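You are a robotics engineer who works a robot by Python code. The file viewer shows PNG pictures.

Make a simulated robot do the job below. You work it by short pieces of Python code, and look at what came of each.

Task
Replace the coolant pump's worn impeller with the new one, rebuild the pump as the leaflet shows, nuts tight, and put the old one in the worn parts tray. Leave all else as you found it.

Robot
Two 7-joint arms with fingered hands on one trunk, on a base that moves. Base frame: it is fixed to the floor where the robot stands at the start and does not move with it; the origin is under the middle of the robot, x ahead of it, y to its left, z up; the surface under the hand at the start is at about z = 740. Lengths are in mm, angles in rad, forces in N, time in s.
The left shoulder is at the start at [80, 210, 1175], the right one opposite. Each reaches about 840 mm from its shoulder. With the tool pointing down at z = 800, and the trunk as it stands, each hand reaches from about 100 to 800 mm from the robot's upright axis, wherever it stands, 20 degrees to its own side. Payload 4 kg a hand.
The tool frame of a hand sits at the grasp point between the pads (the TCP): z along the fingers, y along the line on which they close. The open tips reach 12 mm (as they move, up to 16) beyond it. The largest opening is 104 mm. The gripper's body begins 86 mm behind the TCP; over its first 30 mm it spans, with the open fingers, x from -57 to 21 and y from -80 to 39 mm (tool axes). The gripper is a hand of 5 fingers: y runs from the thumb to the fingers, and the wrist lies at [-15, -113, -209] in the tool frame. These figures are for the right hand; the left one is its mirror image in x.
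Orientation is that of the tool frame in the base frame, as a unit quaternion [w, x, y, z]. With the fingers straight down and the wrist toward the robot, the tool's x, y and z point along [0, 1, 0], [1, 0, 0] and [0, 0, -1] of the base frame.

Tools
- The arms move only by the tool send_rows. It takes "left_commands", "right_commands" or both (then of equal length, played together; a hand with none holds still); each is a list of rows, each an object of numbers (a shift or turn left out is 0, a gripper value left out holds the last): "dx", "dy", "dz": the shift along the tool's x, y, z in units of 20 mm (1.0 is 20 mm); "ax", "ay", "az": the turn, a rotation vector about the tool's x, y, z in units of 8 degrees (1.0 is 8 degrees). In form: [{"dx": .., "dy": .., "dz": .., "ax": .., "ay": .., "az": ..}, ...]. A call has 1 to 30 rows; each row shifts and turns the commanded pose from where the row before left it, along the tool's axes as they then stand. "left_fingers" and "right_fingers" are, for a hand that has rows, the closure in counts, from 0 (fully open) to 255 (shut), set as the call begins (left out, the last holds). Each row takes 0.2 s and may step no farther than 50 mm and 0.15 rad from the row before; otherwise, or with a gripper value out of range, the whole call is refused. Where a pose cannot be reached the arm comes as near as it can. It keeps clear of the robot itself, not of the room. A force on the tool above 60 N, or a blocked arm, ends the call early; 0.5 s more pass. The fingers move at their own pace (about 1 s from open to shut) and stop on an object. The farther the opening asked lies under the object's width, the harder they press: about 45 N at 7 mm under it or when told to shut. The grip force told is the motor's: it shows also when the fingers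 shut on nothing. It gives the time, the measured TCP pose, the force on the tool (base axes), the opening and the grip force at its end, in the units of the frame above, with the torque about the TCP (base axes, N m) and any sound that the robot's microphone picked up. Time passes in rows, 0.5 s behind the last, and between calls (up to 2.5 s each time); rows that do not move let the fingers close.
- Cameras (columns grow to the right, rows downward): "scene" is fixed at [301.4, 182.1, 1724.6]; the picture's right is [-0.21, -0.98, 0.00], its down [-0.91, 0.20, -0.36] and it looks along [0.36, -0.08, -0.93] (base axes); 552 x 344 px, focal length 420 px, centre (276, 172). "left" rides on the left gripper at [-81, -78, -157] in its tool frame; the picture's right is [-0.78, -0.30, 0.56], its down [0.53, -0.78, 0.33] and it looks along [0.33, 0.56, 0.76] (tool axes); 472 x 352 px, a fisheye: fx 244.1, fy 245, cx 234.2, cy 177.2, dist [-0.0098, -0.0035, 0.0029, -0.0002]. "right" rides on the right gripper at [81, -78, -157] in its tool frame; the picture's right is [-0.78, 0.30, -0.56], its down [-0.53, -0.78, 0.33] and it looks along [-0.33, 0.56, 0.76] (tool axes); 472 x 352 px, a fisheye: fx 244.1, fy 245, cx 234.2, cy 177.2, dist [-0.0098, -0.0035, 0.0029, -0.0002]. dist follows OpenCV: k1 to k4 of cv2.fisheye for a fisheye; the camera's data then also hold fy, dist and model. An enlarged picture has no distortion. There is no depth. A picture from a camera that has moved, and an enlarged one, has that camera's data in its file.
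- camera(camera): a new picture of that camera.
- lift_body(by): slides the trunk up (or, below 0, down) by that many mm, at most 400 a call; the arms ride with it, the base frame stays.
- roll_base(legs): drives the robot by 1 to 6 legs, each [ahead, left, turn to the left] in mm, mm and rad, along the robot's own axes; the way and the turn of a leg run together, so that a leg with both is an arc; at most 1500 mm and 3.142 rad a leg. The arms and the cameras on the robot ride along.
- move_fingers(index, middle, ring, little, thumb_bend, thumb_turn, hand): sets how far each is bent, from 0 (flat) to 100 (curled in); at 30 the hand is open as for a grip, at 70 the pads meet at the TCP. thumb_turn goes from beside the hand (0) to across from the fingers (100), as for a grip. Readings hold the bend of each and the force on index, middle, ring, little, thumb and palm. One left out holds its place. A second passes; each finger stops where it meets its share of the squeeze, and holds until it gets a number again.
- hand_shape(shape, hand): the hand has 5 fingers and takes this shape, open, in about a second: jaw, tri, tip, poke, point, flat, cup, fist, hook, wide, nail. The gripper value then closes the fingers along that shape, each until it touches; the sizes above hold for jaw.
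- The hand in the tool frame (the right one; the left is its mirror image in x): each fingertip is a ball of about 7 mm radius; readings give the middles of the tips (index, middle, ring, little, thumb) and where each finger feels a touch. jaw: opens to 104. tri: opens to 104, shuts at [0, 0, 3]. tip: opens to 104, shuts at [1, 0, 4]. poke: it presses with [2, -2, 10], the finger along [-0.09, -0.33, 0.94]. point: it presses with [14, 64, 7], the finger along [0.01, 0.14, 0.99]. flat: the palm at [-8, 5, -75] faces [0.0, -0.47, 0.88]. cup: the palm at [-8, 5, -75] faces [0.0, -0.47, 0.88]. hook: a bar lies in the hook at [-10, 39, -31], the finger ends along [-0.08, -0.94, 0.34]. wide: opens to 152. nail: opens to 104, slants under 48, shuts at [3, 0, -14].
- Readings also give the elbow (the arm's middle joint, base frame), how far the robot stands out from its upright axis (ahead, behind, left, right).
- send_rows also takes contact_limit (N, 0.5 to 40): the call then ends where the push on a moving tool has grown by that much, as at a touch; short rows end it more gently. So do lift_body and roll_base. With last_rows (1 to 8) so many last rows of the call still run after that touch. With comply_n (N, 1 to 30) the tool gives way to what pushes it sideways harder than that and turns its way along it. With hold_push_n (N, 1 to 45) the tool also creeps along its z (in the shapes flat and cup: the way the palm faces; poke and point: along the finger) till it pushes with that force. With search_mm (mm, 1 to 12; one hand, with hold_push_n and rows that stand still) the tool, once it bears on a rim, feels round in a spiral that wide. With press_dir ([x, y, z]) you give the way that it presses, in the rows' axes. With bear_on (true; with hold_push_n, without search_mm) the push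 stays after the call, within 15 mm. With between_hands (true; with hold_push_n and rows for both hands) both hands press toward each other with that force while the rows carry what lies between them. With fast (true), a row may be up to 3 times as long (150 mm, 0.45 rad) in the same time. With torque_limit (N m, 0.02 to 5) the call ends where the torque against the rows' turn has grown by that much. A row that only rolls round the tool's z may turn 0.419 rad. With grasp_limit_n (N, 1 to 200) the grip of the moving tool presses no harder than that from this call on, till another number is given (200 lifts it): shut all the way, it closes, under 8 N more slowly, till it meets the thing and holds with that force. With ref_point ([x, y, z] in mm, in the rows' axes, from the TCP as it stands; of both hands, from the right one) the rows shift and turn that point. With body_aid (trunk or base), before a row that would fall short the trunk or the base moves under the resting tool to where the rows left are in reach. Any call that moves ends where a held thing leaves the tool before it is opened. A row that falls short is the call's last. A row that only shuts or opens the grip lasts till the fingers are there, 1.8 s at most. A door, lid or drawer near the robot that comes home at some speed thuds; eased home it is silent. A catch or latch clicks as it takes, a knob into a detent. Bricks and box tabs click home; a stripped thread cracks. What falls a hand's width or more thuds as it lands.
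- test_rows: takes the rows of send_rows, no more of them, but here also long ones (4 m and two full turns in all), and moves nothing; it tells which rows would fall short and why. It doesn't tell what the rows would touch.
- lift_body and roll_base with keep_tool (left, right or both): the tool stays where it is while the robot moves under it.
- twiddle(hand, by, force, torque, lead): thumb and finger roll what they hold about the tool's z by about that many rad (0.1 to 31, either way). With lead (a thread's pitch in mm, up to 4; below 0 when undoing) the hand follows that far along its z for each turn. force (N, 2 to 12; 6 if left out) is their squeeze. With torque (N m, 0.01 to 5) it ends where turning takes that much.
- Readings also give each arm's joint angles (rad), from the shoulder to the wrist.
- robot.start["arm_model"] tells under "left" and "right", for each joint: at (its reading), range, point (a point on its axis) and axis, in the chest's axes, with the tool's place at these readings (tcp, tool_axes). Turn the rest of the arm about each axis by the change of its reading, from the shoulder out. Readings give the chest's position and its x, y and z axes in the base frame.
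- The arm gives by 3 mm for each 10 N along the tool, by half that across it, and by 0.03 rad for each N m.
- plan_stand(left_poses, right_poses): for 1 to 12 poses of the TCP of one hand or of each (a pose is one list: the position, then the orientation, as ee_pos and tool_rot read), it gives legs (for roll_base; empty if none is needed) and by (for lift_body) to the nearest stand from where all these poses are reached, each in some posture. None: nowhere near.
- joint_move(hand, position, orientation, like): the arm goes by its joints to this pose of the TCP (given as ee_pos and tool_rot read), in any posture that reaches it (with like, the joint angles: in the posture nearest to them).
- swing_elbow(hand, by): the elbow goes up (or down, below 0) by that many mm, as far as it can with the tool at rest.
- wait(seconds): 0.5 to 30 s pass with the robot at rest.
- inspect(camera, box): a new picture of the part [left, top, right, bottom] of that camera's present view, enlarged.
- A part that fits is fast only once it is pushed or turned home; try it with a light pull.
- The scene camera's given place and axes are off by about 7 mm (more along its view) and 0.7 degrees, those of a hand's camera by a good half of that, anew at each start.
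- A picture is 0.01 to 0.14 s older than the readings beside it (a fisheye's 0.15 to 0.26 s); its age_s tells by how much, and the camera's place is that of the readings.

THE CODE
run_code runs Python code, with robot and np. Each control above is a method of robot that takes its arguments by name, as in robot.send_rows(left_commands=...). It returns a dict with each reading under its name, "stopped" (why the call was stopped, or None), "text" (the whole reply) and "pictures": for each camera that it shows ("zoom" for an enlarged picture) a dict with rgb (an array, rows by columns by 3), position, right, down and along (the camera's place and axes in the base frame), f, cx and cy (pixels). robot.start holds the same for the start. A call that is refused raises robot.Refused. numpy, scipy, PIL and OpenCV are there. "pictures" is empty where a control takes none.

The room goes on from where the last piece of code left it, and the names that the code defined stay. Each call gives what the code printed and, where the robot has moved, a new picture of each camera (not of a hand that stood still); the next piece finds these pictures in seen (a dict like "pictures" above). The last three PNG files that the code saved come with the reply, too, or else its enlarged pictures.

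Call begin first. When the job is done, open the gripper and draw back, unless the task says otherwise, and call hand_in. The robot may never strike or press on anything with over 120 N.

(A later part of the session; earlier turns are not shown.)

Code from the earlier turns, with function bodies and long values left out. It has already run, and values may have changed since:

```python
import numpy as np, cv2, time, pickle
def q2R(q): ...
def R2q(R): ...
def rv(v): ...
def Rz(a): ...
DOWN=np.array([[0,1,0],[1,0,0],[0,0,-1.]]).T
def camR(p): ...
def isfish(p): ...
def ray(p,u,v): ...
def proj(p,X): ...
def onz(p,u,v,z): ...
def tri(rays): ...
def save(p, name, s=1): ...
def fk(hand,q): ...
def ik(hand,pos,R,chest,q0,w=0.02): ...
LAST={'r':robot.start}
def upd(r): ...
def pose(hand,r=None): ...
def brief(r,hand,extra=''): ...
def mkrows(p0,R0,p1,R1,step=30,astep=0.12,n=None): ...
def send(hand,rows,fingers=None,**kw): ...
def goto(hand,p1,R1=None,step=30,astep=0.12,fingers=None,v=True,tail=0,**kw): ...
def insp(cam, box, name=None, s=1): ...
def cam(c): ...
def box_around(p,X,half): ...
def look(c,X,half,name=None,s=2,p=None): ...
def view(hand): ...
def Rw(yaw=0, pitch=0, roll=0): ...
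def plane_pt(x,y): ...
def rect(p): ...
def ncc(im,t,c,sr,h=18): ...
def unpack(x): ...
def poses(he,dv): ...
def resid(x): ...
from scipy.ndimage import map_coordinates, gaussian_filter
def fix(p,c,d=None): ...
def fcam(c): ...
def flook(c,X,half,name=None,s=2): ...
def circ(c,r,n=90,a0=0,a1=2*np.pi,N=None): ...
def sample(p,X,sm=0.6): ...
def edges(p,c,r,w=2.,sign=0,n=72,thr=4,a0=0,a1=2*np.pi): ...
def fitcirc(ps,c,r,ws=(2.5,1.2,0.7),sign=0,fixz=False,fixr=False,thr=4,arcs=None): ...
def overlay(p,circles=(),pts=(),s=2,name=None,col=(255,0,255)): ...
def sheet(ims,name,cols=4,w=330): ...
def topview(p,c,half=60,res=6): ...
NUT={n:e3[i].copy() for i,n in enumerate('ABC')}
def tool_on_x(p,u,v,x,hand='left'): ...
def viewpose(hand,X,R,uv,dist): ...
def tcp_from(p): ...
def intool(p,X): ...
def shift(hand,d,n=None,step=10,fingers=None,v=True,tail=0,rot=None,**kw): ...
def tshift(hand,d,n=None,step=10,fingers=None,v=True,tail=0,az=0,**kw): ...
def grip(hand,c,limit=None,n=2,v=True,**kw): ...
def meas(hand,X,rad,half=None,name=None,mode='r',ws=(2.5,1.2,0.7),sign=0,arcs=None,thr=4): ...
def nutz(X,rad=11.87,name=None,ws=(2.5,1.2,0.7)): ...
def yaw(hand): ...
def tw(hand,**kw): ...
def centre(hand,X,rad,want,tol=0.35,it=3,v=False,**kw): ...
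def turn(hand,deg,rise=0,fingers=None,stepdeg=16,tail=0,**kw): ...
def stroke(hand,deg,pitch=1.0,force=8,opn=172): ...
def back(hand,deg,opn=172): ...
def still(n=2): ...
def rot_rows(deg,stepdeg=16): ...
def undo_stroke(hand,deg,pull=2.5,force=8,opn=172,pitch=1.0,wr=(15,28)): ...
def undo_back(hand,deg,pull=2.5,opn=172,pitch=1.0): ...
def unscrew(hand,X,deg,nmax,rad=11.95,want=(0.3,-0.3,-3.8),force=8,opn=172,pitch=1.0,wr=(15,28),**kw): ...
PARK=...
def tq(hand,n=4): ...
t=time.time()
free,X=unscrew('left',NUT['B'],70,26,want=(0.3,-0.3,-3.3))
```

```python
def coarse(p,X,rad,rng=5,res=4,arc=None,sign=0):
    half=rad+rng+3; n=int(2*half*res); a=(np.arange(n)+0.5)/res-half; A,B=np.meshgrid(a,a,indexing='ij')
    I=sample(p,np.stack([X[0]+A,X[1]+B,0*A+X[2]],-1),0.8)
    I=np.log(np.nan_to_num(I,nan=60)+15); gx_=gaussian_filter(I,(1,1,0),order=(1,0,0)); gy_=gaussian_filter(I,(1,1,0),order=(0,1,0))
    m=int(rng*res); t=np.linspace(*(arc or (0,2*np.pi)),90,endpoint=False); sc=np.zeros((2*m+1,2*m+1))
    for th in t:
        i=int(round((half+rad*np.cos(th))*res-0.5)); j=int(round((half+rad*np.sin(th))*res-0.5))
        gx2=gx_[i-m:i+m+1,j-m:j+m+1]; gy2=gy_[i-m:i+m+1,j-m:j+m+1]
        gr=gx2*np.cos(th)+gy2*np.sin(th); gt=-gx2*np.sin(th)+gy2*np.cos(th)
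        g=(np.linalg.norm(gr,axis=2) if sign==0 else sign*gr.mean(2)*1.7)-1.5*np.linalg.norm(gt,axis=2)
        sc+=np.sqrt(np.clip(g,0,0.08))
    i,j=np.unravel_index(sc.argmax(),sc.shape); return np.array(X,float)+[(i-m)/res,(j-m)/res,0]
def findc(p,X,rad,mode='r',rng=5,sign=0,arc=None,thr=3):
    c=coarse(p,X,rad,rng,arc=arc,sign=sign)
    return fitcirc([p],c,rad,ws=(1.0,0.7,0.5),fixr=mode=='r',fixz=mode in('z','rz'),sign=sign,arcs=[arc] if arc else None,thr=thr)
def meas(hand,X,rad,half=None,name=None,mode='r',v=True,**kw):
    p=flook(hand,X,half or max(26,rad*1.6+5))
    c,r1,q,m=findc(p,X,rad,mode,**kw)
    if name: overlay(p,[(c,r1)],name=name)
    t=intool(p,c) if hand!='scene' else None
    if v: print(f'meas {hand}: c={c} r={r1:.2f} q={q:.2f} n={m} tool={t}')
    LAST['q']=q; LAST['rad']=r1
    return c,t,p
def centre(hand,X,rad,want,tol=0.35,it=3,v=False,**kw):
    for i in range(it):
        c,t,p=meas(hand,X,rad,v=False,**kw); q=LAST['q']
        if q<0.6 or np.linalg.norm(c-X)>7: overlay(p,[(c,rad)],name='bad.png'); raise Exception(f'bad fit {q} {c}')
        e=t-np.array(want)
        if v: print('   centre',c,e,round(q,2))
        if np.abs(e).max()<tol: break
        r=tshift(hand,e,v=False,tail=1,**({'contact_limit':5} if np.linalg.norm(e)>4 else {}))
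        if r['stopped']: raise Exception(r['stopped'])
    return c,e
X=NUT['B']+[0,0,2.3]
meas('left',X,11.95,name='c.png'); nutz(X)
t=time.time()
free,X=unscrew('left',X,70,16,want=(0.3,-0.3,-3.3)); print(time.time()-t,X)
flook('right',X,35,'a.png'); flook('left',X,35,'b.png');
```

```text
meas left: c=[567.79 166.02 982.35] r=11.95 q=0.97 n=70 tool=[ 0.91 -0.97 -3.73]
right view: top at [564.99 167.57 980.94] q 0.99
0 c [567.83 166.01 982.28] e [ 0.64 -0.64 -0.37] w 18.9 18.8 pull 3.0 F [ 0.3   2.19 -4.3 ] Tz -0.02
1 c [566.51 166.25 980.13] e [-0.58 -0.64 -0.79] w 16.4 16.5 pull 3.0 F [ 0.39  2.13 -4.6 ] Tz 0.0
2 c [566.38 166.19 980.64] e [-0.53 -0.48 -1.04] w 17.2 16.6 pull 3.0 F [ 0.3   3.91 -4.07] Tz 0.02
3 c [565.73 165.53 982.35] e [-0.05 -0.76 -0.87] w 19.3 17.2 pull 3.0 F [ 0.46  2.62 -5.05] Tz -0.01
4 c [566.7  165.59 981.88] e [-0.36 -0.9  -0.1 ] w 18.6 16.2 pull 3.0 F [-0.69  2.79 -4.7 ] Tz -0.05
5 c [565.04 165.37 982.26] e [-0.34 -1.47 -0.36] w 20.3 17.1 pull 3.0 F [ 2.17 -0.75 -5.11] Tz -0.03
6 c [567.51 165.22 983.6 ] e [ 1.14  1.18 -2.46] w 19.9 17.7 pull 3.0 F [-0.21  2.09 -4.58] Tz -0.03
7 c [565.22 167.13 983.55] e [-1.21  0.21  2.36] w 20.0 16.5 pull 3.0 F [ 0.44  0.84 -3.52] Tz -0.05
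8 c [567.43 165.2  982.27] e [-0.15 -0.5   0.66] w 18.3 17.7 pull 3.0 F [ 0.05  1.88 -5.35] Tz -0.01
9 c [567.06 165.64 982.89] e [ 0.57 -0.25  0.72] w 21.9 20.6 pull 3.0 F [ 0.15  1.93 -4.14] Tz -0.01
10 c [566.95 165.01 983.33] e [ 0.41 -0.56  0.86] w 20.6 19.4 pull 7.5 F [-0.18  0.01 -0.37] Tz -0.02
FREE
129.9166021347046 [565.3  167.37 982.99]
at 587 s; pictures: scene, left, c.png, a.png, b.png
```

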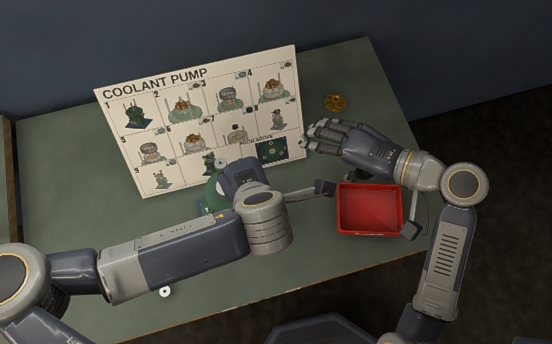

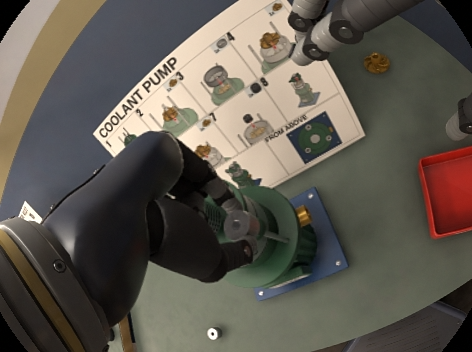

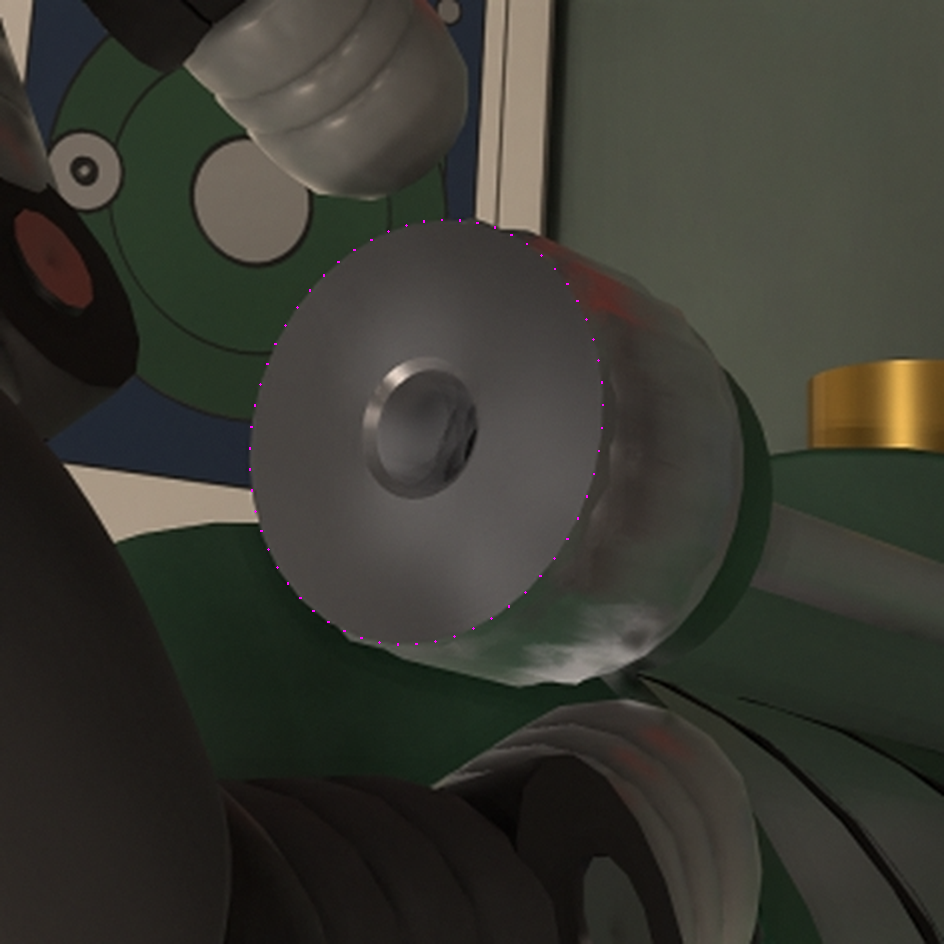

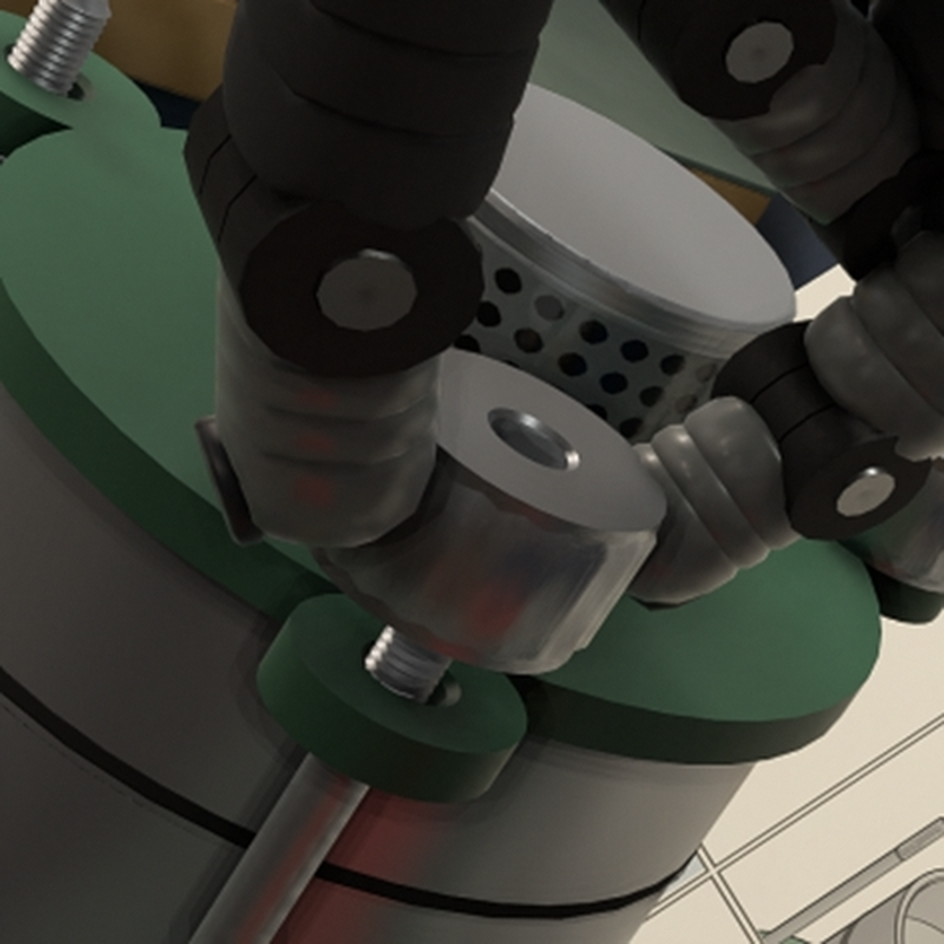

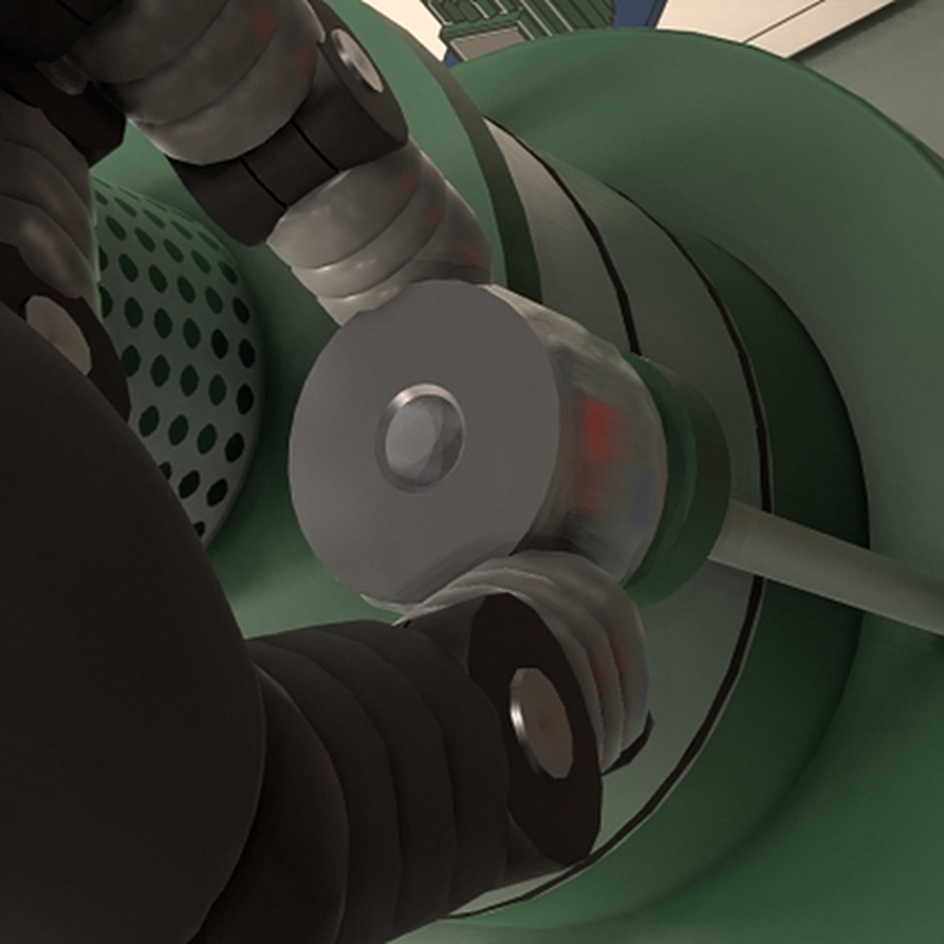

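```python
def setdown(hand,zexp,opn,lift=30,slow=9,lim=2.5,push=1.2):
    P,R=pose(hand)
    if P[2]-zexp>slow+3: tshift(hand,[0,0,P[2]-zexp-slow],contact_limit=3,v=False)
    r=tshift(hand,[0,0,slow+9],step=1.5,contact_limit=lim)
    for i in range(4):
        r=tshift(hand,[0,0,push],tail=3,v=False); f=r[hand+'_mean force']; print('  set',f,pose(hand)[0])
        if f[2]>0.6: break
    else: raise Exception('no contact')
    grip(hand,opn,v=False); tshift(hand,[0,0,-lift],step=8,tail=1)
tshift('left',[0,0,-45],step=8)
goto('left',[460,455,1020],DOWN,step=25); goto('left',[460,455,785],DOWN,step=25)
setdown('left',753,165)
c,t,p=meas('left',[459,455,757],11.95,half=34,name='b.png',rng=8); PARK['B']=c
goto('left',[500,400,1020],DOWN,step=30)
p0,R0=pose('left'); PA=NUT['A']+[0,0,45]
print(robot.test_rows(left_commands=mkrows(p0,R0,PA,Rw(-45))+rot_rows(-70))['text'])
```

```text
t=588.2 left p=[ 566.5  165.8 1030.1] rot=[-0.24  0.08  8.03] F=[-0.6 -1.  -0.9] T=[ 0.    0.01 -0.01] w=19.4 g=8.1 ff=[6.1, 0.0, 0.1, 0.0, 6.2, 0.0] stop=None 
 t=592.5 left p=[ 458.2  455.  1022.7] rot=[ 0.24 -0.08  0.  ] F=[ 0.6  0.3 -0.9] T=[-0.03 -0.03  0.01] w=21.3 g=3.3 ff=[2.2, 0.0, 0.0, 0.0, 2.2, 0.0] stop=None 
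 t=595.0 left p=[459.7 454.3 785.3] rot=[0.   0.   0.08] F=[ 0.7  0.3 -0.2] T=[-0.01 -0.03  0.03] w=19.5 g=3.7 ff=[3.1, 0.1, 0.0, 0.0, 3.1, 0.1] stop=None 
 t=598.1 left p=[461.3 453.  754.7] rot=[0.   0.   0.08] F=[ 0.7  0.3 -0.8] T=[ 0.01 -0.02  0.03] w=19.2 g=3.8 ff=[3.1, 0.1, 0.0, 0.0, 3.0, 0.1] stop=stopped in row 7 (left hand): the force on the tool changed by as much as was asked; the commanded pose now lies on the row's line, as far along as the tool got 
  set [0.24, -0.91, 2.58] [461.  454.3 752.9]
 t=602.3 left p=[461.7 454.4 783.6] rot=[0.   0.   0.08] F=[0.8 1.3 0.3] T=[0.03 0.   0.  ] w=38.0 g=0.1 ff=[0.0, 0.1, 0.0, 0.0, 0.0, 0.0] stop=None 
meas left: c=[458.79 455.58 756.54] r=11.95 q=0.92 n=71 tool=[ 0.87 -2.05 26.21]
 t=604.6 left p=[ 497.7  399.3 1020.2] rot=[0.16 0.   0.08] F=[ 0.5 -0.4  0.9] T=[0.04 0.01 0.01] w=38.0 g=0.0 ff=[0.0, 0.0, 0.1, 0.0, 0.0, 0.1] stop=None 
every row is in reach
left fingertips at the last pose, as now bent (base frame): [[633.0, 198.0, 1020.0], [653.0, 221.0, 1071.0], [670.0, 216.0, 1080.0], [680.0, 213.0, 1086.0], [656.0, 245.0, 1021.0]]
at 605 s; pictures: scene, left, b.png
```

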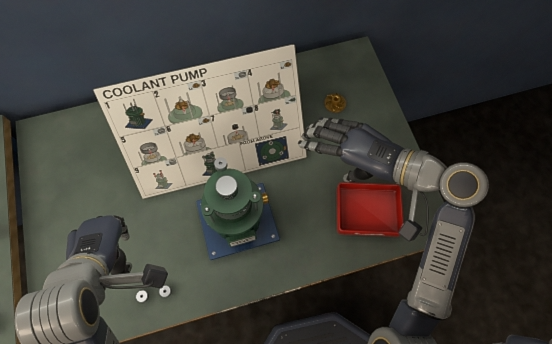

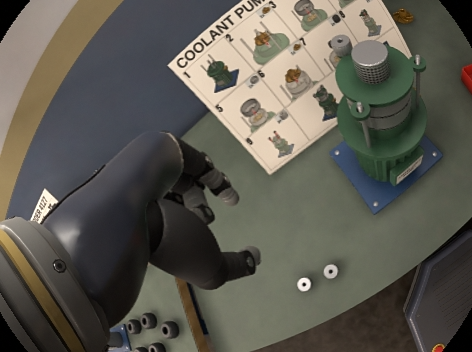

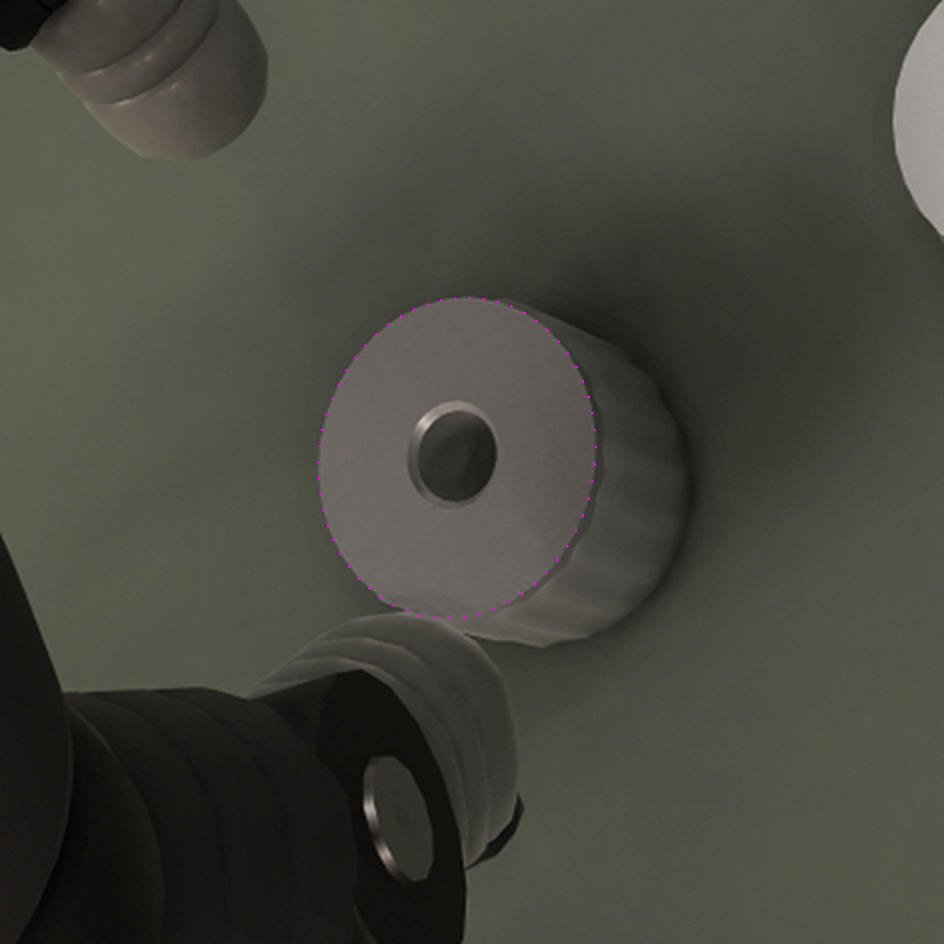

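```python
goto('left',PA,Rw(-45),fingers=172); send('left',rot_rows(-68,14)+still(1)); brief(LAST['r'],'left'); print(LAST['r']['left_joint angles'],LAST['r']['left_elbow'])
X=NUT['A'].copy()
centre('left',X,11.95,[0.3,-0.3,18],v=True,it=1)
centre('left',X,11.95,[0.3,-0.3,-3.3],v=True,tol=1.0,it=2)
flook('right',X,50,'a.png'); flook('left',X,50,'b.png');
```

```text
t=606.7 left p=[ 644.8  219.1 1023.1] rot=[ -0.08   0.08 -45.33] F=[ 0.6  0.6 -1. ] T=[0.01 0.   0.03] w=35.5 g=0.0 ff=[0.1, 0.1, 0.1, 0.2, 0.1, 0.0] stop=None 
 t=608.1 left p=[ 644.9  218.9 1023.3] rot=[  -0.29   -0.29 -113.18] F=[ 0.2 -0.2  0.2] T=[ 0.01 -0.03 -0.01] w=35.5 g=0.0 ff=[0.1, 0.1, 0.0, 0.0, 0.0, 0.0] stop=None 
[0.414, 1.218, -0.819, 0.941, 1.496, -1.908, -1.489] [432.6, 406.1, 1126.7]
   centre [641.98 218.65 982.66] [-1.9   0.05 24.48] 0.78
   centre [644.01 216.24 978.69] [ 2.13  3.12 25.61] 1.0
   centre [641.86 219.98 981.68] [-2.05 -3.08 -4.41] 0.89
at 612 s; pictures: scene, left, a.png, b.png
```

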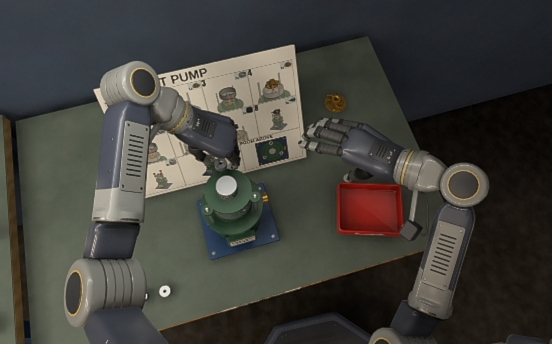

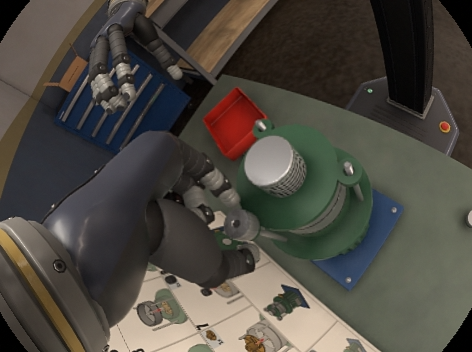

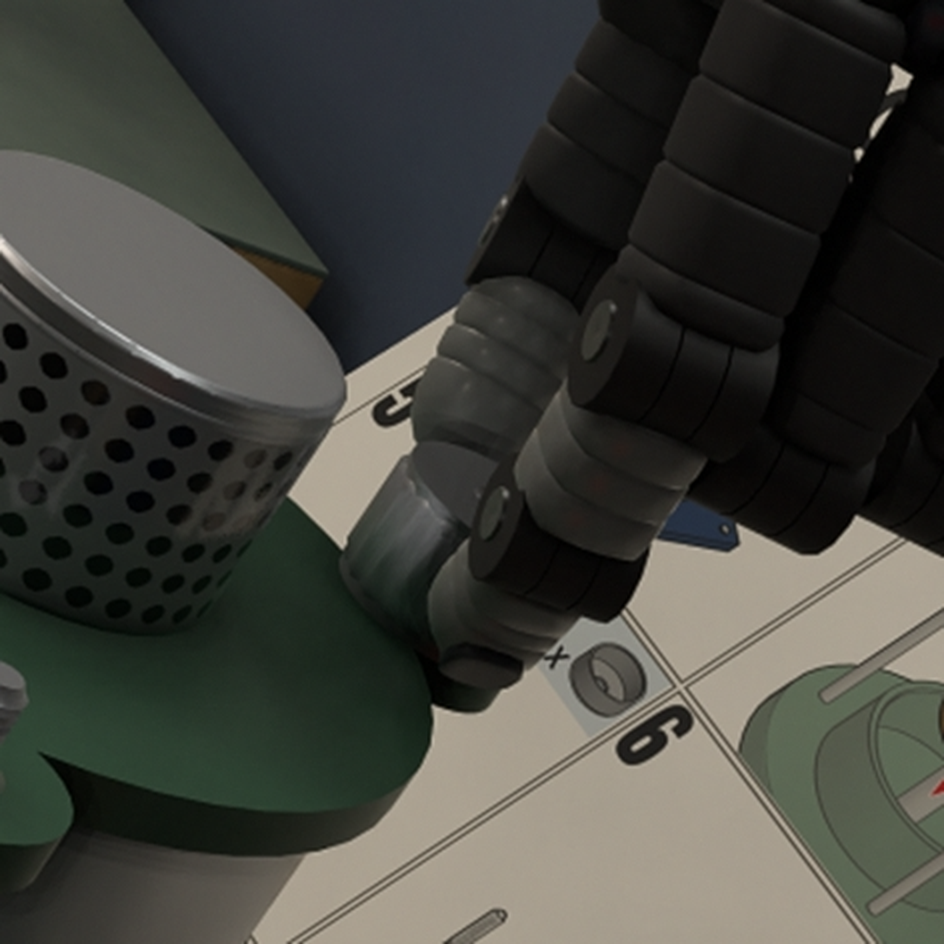

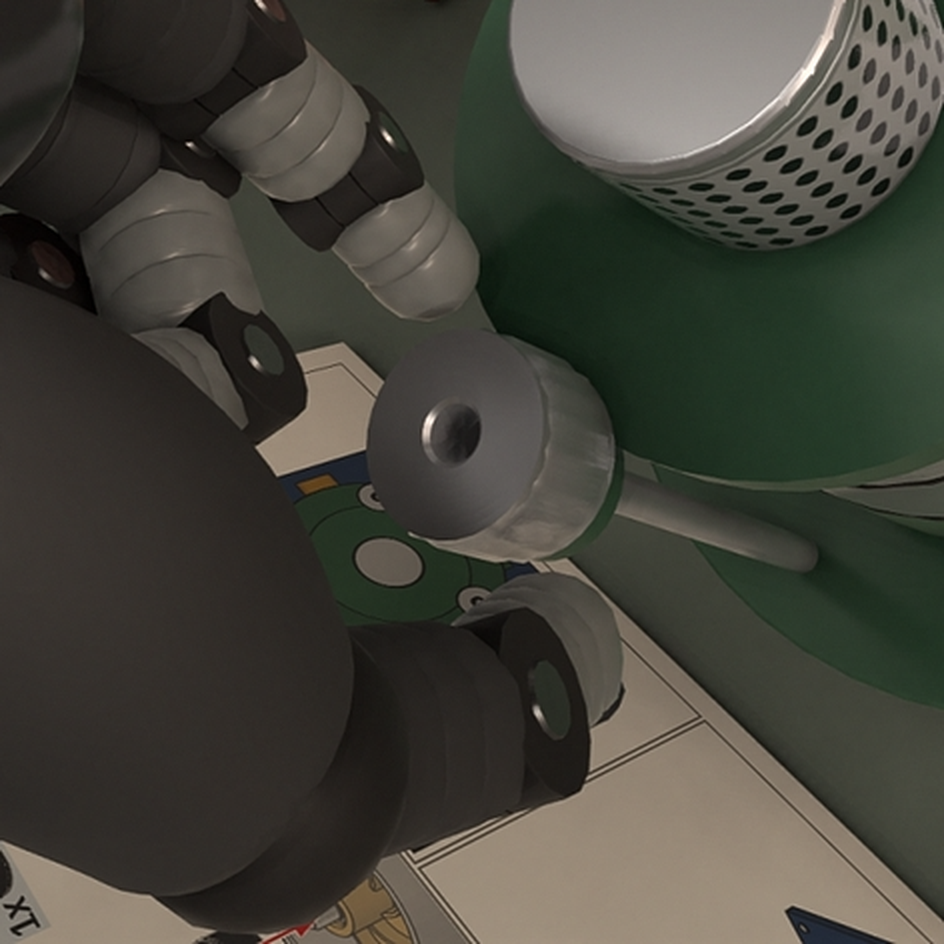

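```python
def unscrew(hand,X,deg,nmax,rad=11.95,want=(0.3,-0.3,-3.5),force=8,opn=172,pitch=1.0,wr=(14,28),**kw):
    X=np.array(X,float)
    for i in range(nmax):
        c,e=centre(hand,X,rad,want,tol=1.3,it=1,mode='z',**kw)
        r=grip(hand,255,limit=force,v=False,n=1); w=r[hand+'_width']
        if not wr[0]<w<wr[1]: raise Exception(f'width {w}')
        tot=3.0; r=send(hand,rot_rows(deg)+[dict(dz=-tot/20)]+still(3)); f=np.array(r[hand+'_mean force'])
        if r['stopped']: raise Exception(r['stopped'])
        while f[2]>-1.8 and tot<7:
            r=send(hand,[dict(dz=-1.5/20)]+still(3)); f=np.array(r[hand+'_mean force']); tot+=1.5
        print(i,'c',c,'r',round(LAST['rad'],2),'e',e,'w',w,r[hand+'_width'],'pull',tot,'F',f,'Tz',r[hand+'_torque'][2])
        X[2]+=0.9*pitch*abs(deg)/360
        if f[2]>-1.8: print('FREE'); return True,X
        undo_back(hand,deg,pull=tot,opn=opn,pitch=pitch)
    return False,X
t=time.time()
free,X=unscrew('left',NUT['A'],68,28); print(time.time()-t,X)
flook('right',X,35,'a.png'); flook('left',X,35,'b.png');
```

```text
0 c [642.86 218.41 979.42] r 12.27 e [1.73 1.35 3.21] w 19.2 16.2 pull 3.0 F [-0.45 -0.39 -2.03] Tz -0.03
1 c [642.14 217.2  979.59] r 12.37 e [-0.76  0.66  1.14] w 21.1 18.9 pull 3.0 F [ 2.35  1.46 -3.7 ] Tz 0.0
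2 c [641.94 216.58 979.76] r 12.32 e [-0.02  0.93  0.34] w 16.2 17.0 pull 3.0 F [ 0.53 -0.75 -4.23] Tz -0.01
3 c [642.33 217.34 979.93] r 12.28 e [-0.5   0.54  0.64] w 17.5 16.4 pull 3.0 F [ 1.01 -1.34 -3.35] Tz -0.04
4 c [642.77 217.19 980.1 ] r 12.29 e [0.66 0.83 1.94] w 16.3 15.6 pull 3.0 F [ 1.9  -0.16 -2.61] Tz 0.0
5 c [640.58 225.28 980.27] r 11.44 e [-6.94 -6.29 -0.87] w 19.8 17.8 pull 3.0 F [-6.13 -7.25 -3.11] Tz -0.09
6 c [642.16 218.   980.44] r 11.98 e [5.79 6.15 0.44] w 17.3 16.2 pull 3.0 F [ 1.61 -0.59 -4.47] Tz -0.04
7 c [642.66 217.35 980.61] r 12.19 e [ 0.04 -1.12 -1.14] w 16.1 17.9 pull 3.0 F [ 0.77 -0.34 -4.36] Tz 0.04
8 c [643.79 217.56 980.78] r 12.23 e [-0.28 -0.76 -1.16] w 21.5 19.5 pull 3.0 F [ 0.59  0.02 -2.98] Tz 0.0
9 c [641.93 218.93 980.95] r 12.18 e [-0.3  -0.67 -0.95] w 18.1 18.1 pull 3.0 F [ 0.7   0.08 -2.85] Tz -0.02
10 c [644.   217.59 981.12] r 12.29 e [-0.08  0.14 -0.24] w 23.0 22.4 pull 3.0 F [ 0.57  1.71 -4.4 ] Tz -0.04
11 c [642.62 219.17 981.29] r 12.25 e [-0.53 -0.42 -1.25] w 19.3 19.2 pull 3.0 F [-0.49  0.28 -3.14] Tz 0.01
12 c [641.91 218.9  981.46] r 12.24 e [ 0.04 -1.   -0.88] w 21.0 21.7 pull 3.0 F [ 0.47  0.09 -3.83] Tz -0.02
13 c [643.12 217.48 981.63] r 12.22 e [ 0.44 -0.66 -0.62] w 24.2 19.2 pull 3.0 F [ 0.47  0.02 -3.41] Tz -0.03
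14 c [644.23 217.92 981.8 ] r 12.24 e [ 0.28 -0.75 -0.44] w 18.1 17.0 pull 3.0 F [-0.04  1.31 -3.27] Tz -0.02
15 c [643.56 218.1  981.97] r 12.25 e [-0.   -1.04 -2.16] w 17.6 17.6 pull 3.0 F [ 1.56 -0.17 -3.27] Tz -0.03
16 c [643.05 219.88 982.14] r 12.23 e [-0.24  0.74  1.28] w 19.2 18.5 pull 3.0 F [-0.15 -0.02 -2.9 ] Tz -0.04
17 c [642.53 218.12 982.31] r 12.27 e [-0.65  0.75  0.32] w 17.9 17.5 pull 3.0 F [-0.75 -1.09 -3.4 ] Tz -0.04
18 c [642.74 217.59 982.48] r 11.81 e [-0.08  0.58  0.29] w 14.7 13.4 pull 3.0 F [ 2.72 -1.16 -3.52] Tz -0.03
19 c [643.56 217.25 982.65] r 11.89 e [-0.33  1.53  2.13] w 18.3 17.6 pull 3.0 F [ 0.9   0.04 -3.33] Tz -0.03
20 c [642.59 218.49 982.82] r 11.95 e [0.07 0.14 0.33] w 17.5 18.4 pull 3.0 F [ 3.22 -1.34 -3.13] Tz -0.03
21 c [643.84 217.3  982.99] r 12.32 e [ 0.78 -0.54  0.81] w 17.1 17.9 pull 3.0 F [ 1.84 -0.94 -3.7 ] Tz -0.01
22 c [642.4  219.22 983.16] r 12.13 e [-0.77 -1.28 -1.72] w 18.9 17.3 pull 7.5 F [ 0.24  0.45 -0.27] Tz 0.01
FREE
268.41059255599976 [642.56 219.94 983.33]
at 780 s; pictures: scene, left, a.png, b.png
```

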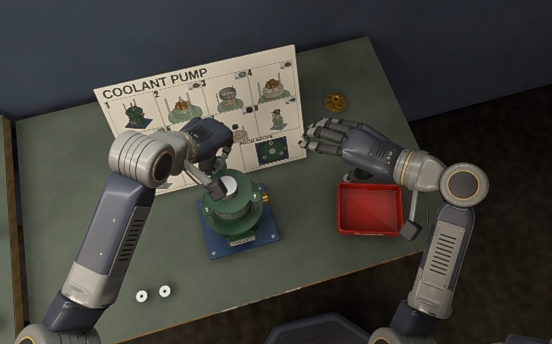

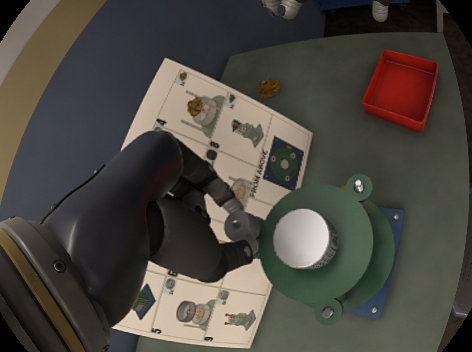

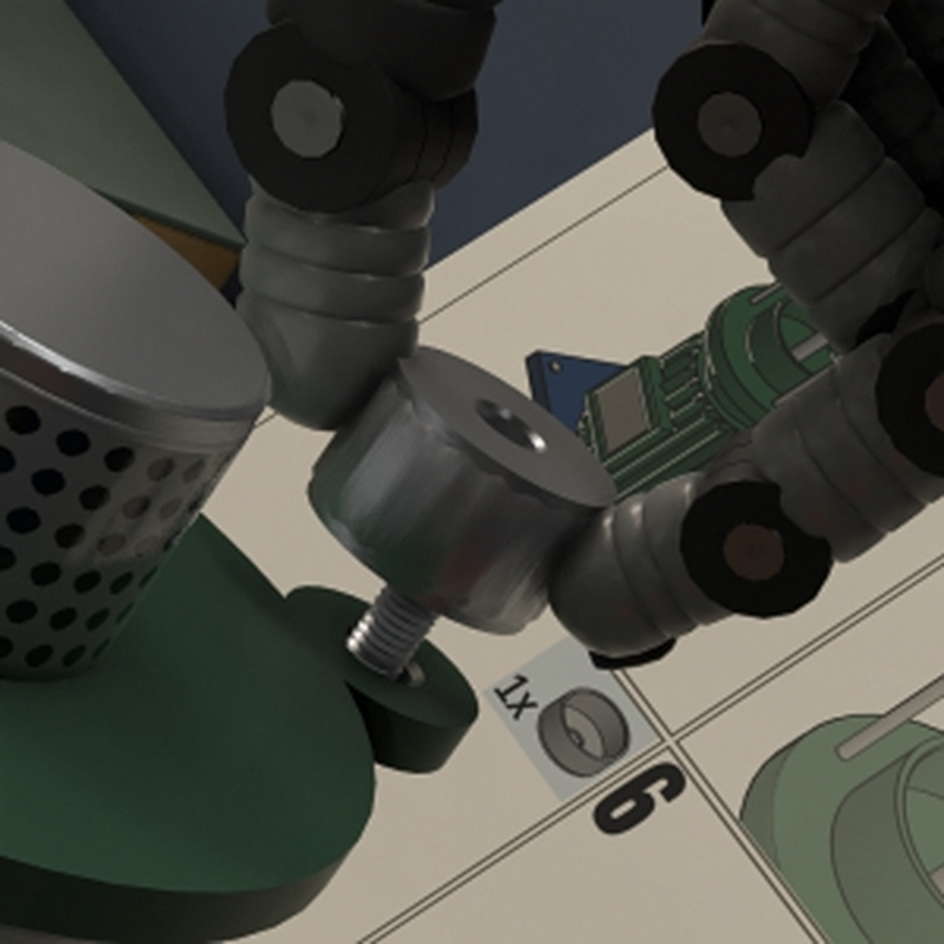

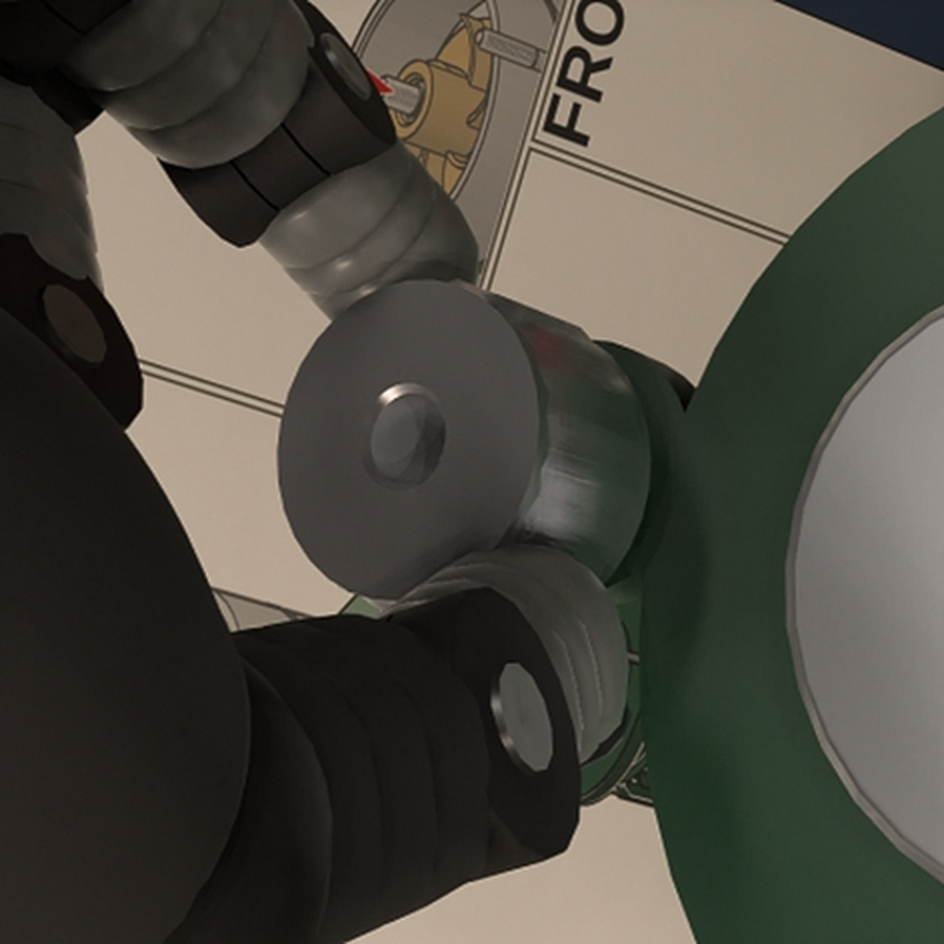

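```python
tshift('left',[0,0,-45],step=8)
goto('left',[560,350,1030],Rw(-25),step=25,v=False)
goto('left',[460,510,1000],DOWN,step=25); goto('left',[460,510,785],DOWN,step=25)
setdown('left',753,165)
c,t,p=meas('left',[459,510,756.5],11.95,half=34,name='b.png',rng=8,mode='z'); PARK['A']=c
goto('left',[500,420,1020],DOWN,step=30)
r=upd(robot.hand_shape(shape='tri',hand='left'))
for c in (0,60,100,130,160,190):
    r=send('left',[dict(dx=0)]*2,c); print(c,r['left_width'],r['left_fingertips'],r['left_bend'])
r=send('left',[dict(dx=0)]*2,120)
ps=flook('scene',[589,216,970],80,'a.png'); flook('right',[500,420,1050],80,'c.png');
```

```text
t=781.3 left p=[ 642.5  221.3 1033.1] rot=[ -0.25  -0.08 -45.33] F=[ 0.6 -0.6 -0.5] T=[ 0.04  0.   -0.01] w=17.3 g=3.3 ff=[3.3, 0.0, 0.1, 0.1, 3.2, 0.1] stop=None 
 t=785.3 left p=[ 458.4  511.8 1001.9] rot=[0.49 0.32 0.  ] F=[-0.8  0.   0. ] T=[ 0.01 -0.01 -0.03] w=17.9 g=4.5 ff=[4.3, 0.0, 0.0, 0.0, 4.2, 0.1] stop=None 
 t=787.7 left p=[460.7 509.1 785.8] rot=[ 0.   -0.32  0.16] F=[ 0.5 -0.2  0.2] T=[ 0.    0.01 -0.01] w=17.2 g=7.8 ff=[6.7, 0.1, 0.0, 0.1, 6.7, 0.0] stop=None 
 t=791.2 left p=[461.2 507.8 754.2] rot=[ 0.08 -0.24  0.16] F=[ 0.  -0.6 -0.3] T=[ 0.   -0.03 -0.02] w=17.2 g=7.5 ff=[7.2, 0.0, 0.0, 0.0, 7.0, 0.0] stop=stopped in row 8 (left hand): the force on the tool changed by as much as was asked; the commanded pose now lies on the row's line, as far along as the tool got 
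  set [0.52, 0.59, 3.0] [461.  507.9 753.2]
 t=794.9 left p=[461.2 507.9 780.6] rot=[-0.16 -0.32  0.08] F=[-1.  -0.2 -0.2] T=[-0.01  0.01  0.02] w=40.0 g=0.0 ff=[0.0, 0.1, 0.0, 0.0, 0.0, 0.0] stop=None 
meas left: c=[459.95 510.21 756.5 ] r=12.08 q=1.00 n=70 tool=[ 1.36 -1.33 25.41]
 t=797.1 left p=[ 500.9  420.  1021.8] rot=[0.24 0.24 0.16] F=[ 0.1 -0.7 -0.4] T=[ 0.04  0.02 -0.01] w=40.0 g=0.1 ff=[0.0, 0.0, 0.1, 0.1, 0.0, 0.0] stop=None 
0 96.9 [[-8.1, 56.1, 3.6], [9.4, 59.2, 3.3], [24.8, -6.9, -55.3], [36.7, -8.3, -62.3], [-0.2, -58.9, 0.8]] [32.0, 30.0, 95.0, 96.0, 34.0, 97.0]
60 77.9 [[-8.9, 46.4, 3.9], [8.9, 47.2, 3.5], [24.8, -6.9, -55.3], [36.7, -8.3, -62.3], [0.4, -48.4, 2.9]] [39.0, 39.0, 95.0, 96.0, 41.0, 98.0]
100 61.6 [[-9.2, 38.5, 3.7], [9.4, 39.1, 3.6], [24.8, -6.9, -55.3], [36.7, -8.3, -62.3], [-0.2, -39.5, 3.3]] [46.0, 46.0, 95.0, 96.0, 47.0, 99.0]
130 51.4 [[-8.8, 32.2, 3.7], [9.7, 33.1, 3.3], [24.8, -6.9, -55.3], [36.7, -8.3, -62.3], [-0.3, -34.1, 3.3]] [50.0, 50.0, 95.0, 96.0, 50.0, 100.0]
160 39.2 [[-8.8, 25.9, 4.5], [8.9, 25.3, 4.2], [24.8, -6.9, -55.3], [36.7, -8.3, -62.3], [0.5, -27.6, 2.6]] [55.0, 55.0, 95.0, 96.0, 55.0, 100.0]
190 26.3 [[-8.6, 19.1, 3.6], [9.5, 19.6, 4.5], [24.8, -6.9, -55.3], [36.7, -8.3, -62.3], [0.6, -21.8, 3.3]] [60.0, 60.0, 95.0, 96.0, 60.0, 100.0]
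at 805 s; pictures: scene, left, b.png, a.png, c.png
```

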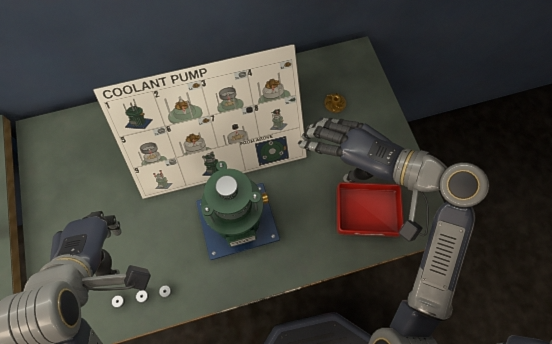

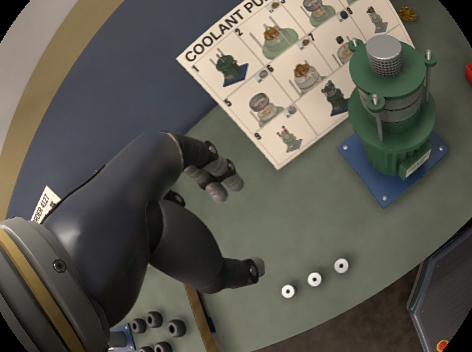

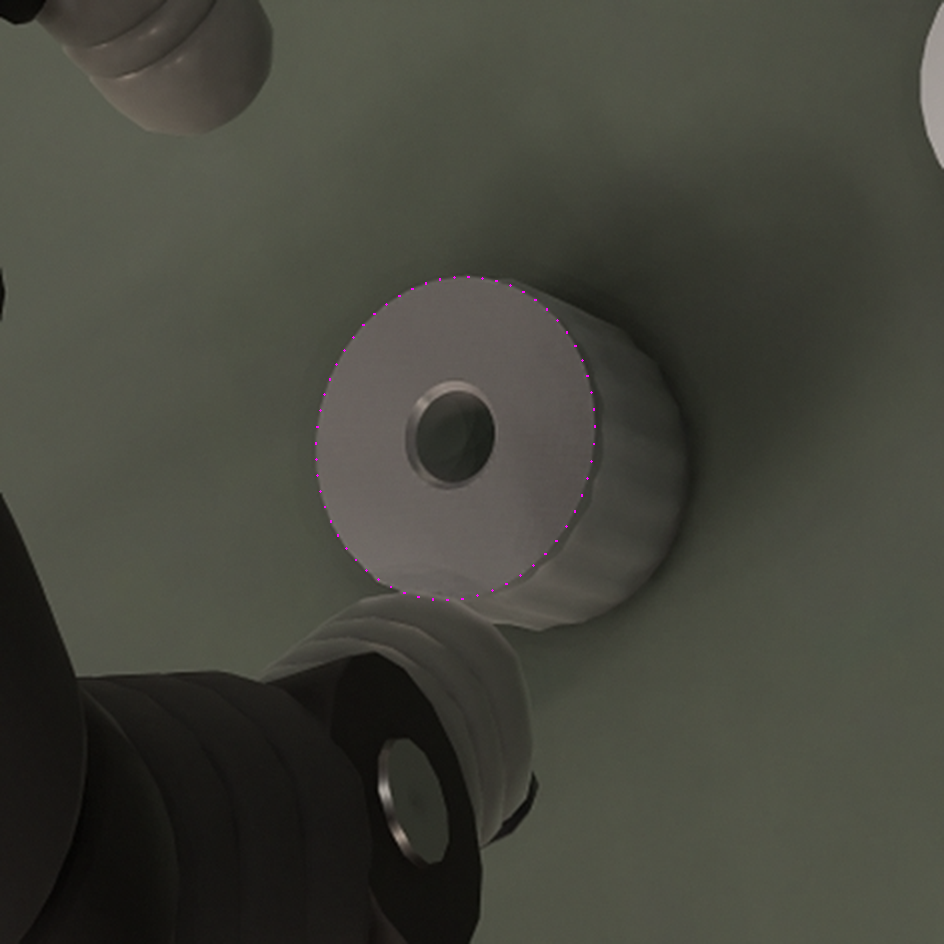

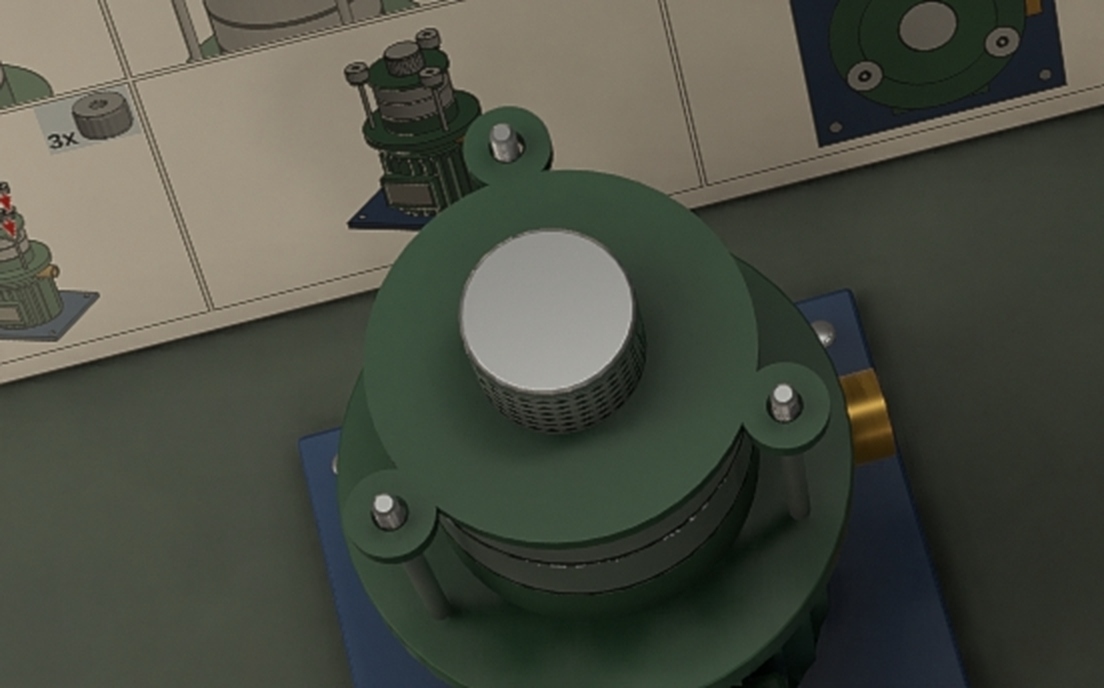

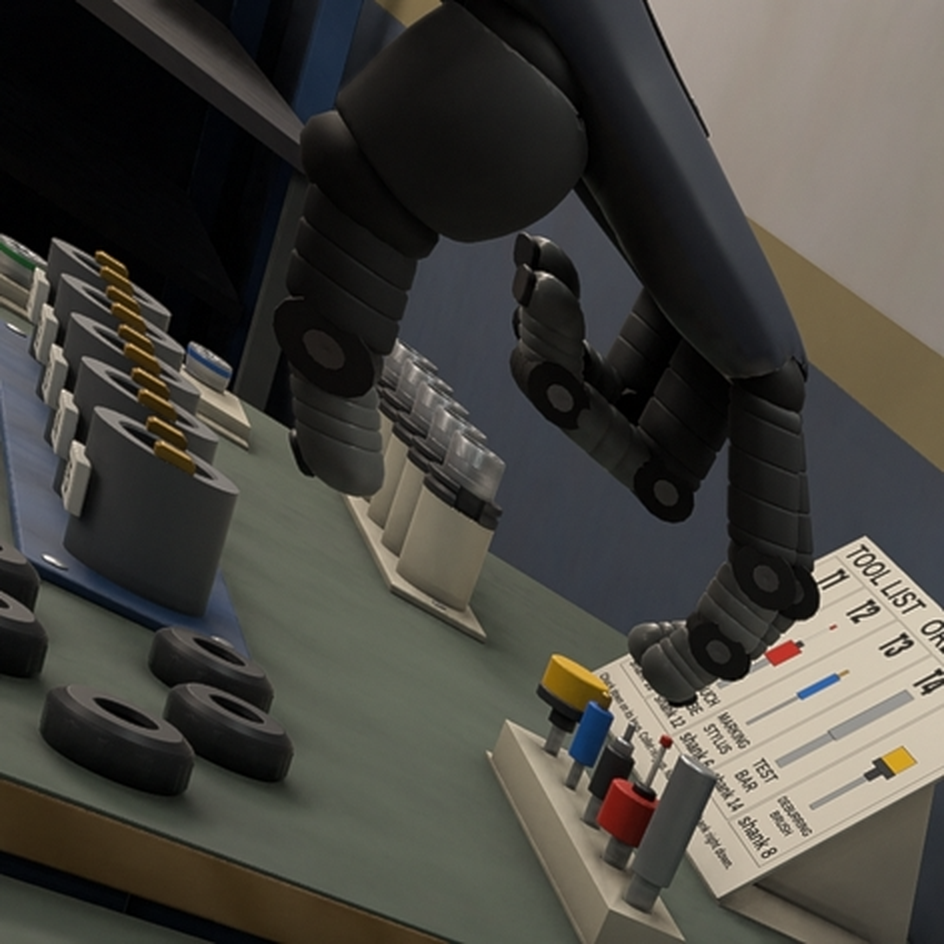

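```python
REF={}
REF['right_cover']=flook('right',[589,216,950],75); REF['scene_cover']=ps
goto('left',[589,216,1035],DOWN,fingers=115)
pl=flook('left',[589,216,975],75); REF['left_cover']=pl
K=np.array([588.75,216,992.])
c,t,p=meas('left',K,19.5,mode='z'); meas('left',K,19.5,mode='r'); meas('right',K,19.5,mode='z')
centre('left',K,19.5,[0,0,-10],v=True,tol=1.0,it=2,mode='z')
r=grip('left',255,limit=16); print(r['left_touch'])
meas('left',K,19.5,half=45,mode='z',name='b.png'); flook('right',K,60,'a.png');
```

```text
t=807.6 left p=[ 586.5  217.1 1034.5] rot=[-0.32  0.16  0.16] F=[ 0.2 -0.4  0.5] T=[-0.03  0.03 -0.01] w=56.6 g=0.1 ff=[0.0, 0.0, 0.1, 0.0, 0.0, 0.1] stop=None 
meas left: c=[590.21 218.29 992.  ] r=19.50 q=0.93 n=61 tool=[ 0.13  2.7  43.  ]
meas left: c=[590.17 218.25 992.08] r=19.50 q=0.97 n=59 tool=[ 0.09  2.67 42.92]
meas right: c=[589.36 217.82 992.  ] r=19.23 q=0.93 n=59 tool=[122.99 106.93 105.1 ]
   centre [590.2 218.3 992. ] [ 0.14  2.69 53.  ] 0.95
   centre [589.43 214.4  992.  ] [-0.9  -2.   -0.79] 0.83
grip t=812.5 left p=[590.2 215.3 981.8] rot=[-0.32  0.    0.16] F=[ 0.5  0.5 -0.8] T=[ 0.04 -0.01 -0.03] w=32.1 g=11.2 ff=[4.9, 6.3, 0.1, 0.0, 10.5, 0.1] stop=None 
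   tips [[-9.5, 22.5, 4.6], [9.3, 23.1, 3.6], [25.1, -6.5, -60.5], [36.1, -7.0, -67.5], [0.4, -24.3, 2.9]]
[[-6.6, 17.8, 4.0], [8.5, 18.7, 5.0], None, None, [-0.4, -17.9, 3.3]]
meas left: c=[591.16 215.71 992.  ] r=19.45 q=0.86 n=56 tool=[ 1.31  0.9  -9.17]
at 813 s; pictures: scene, left, b.png, a.png
```

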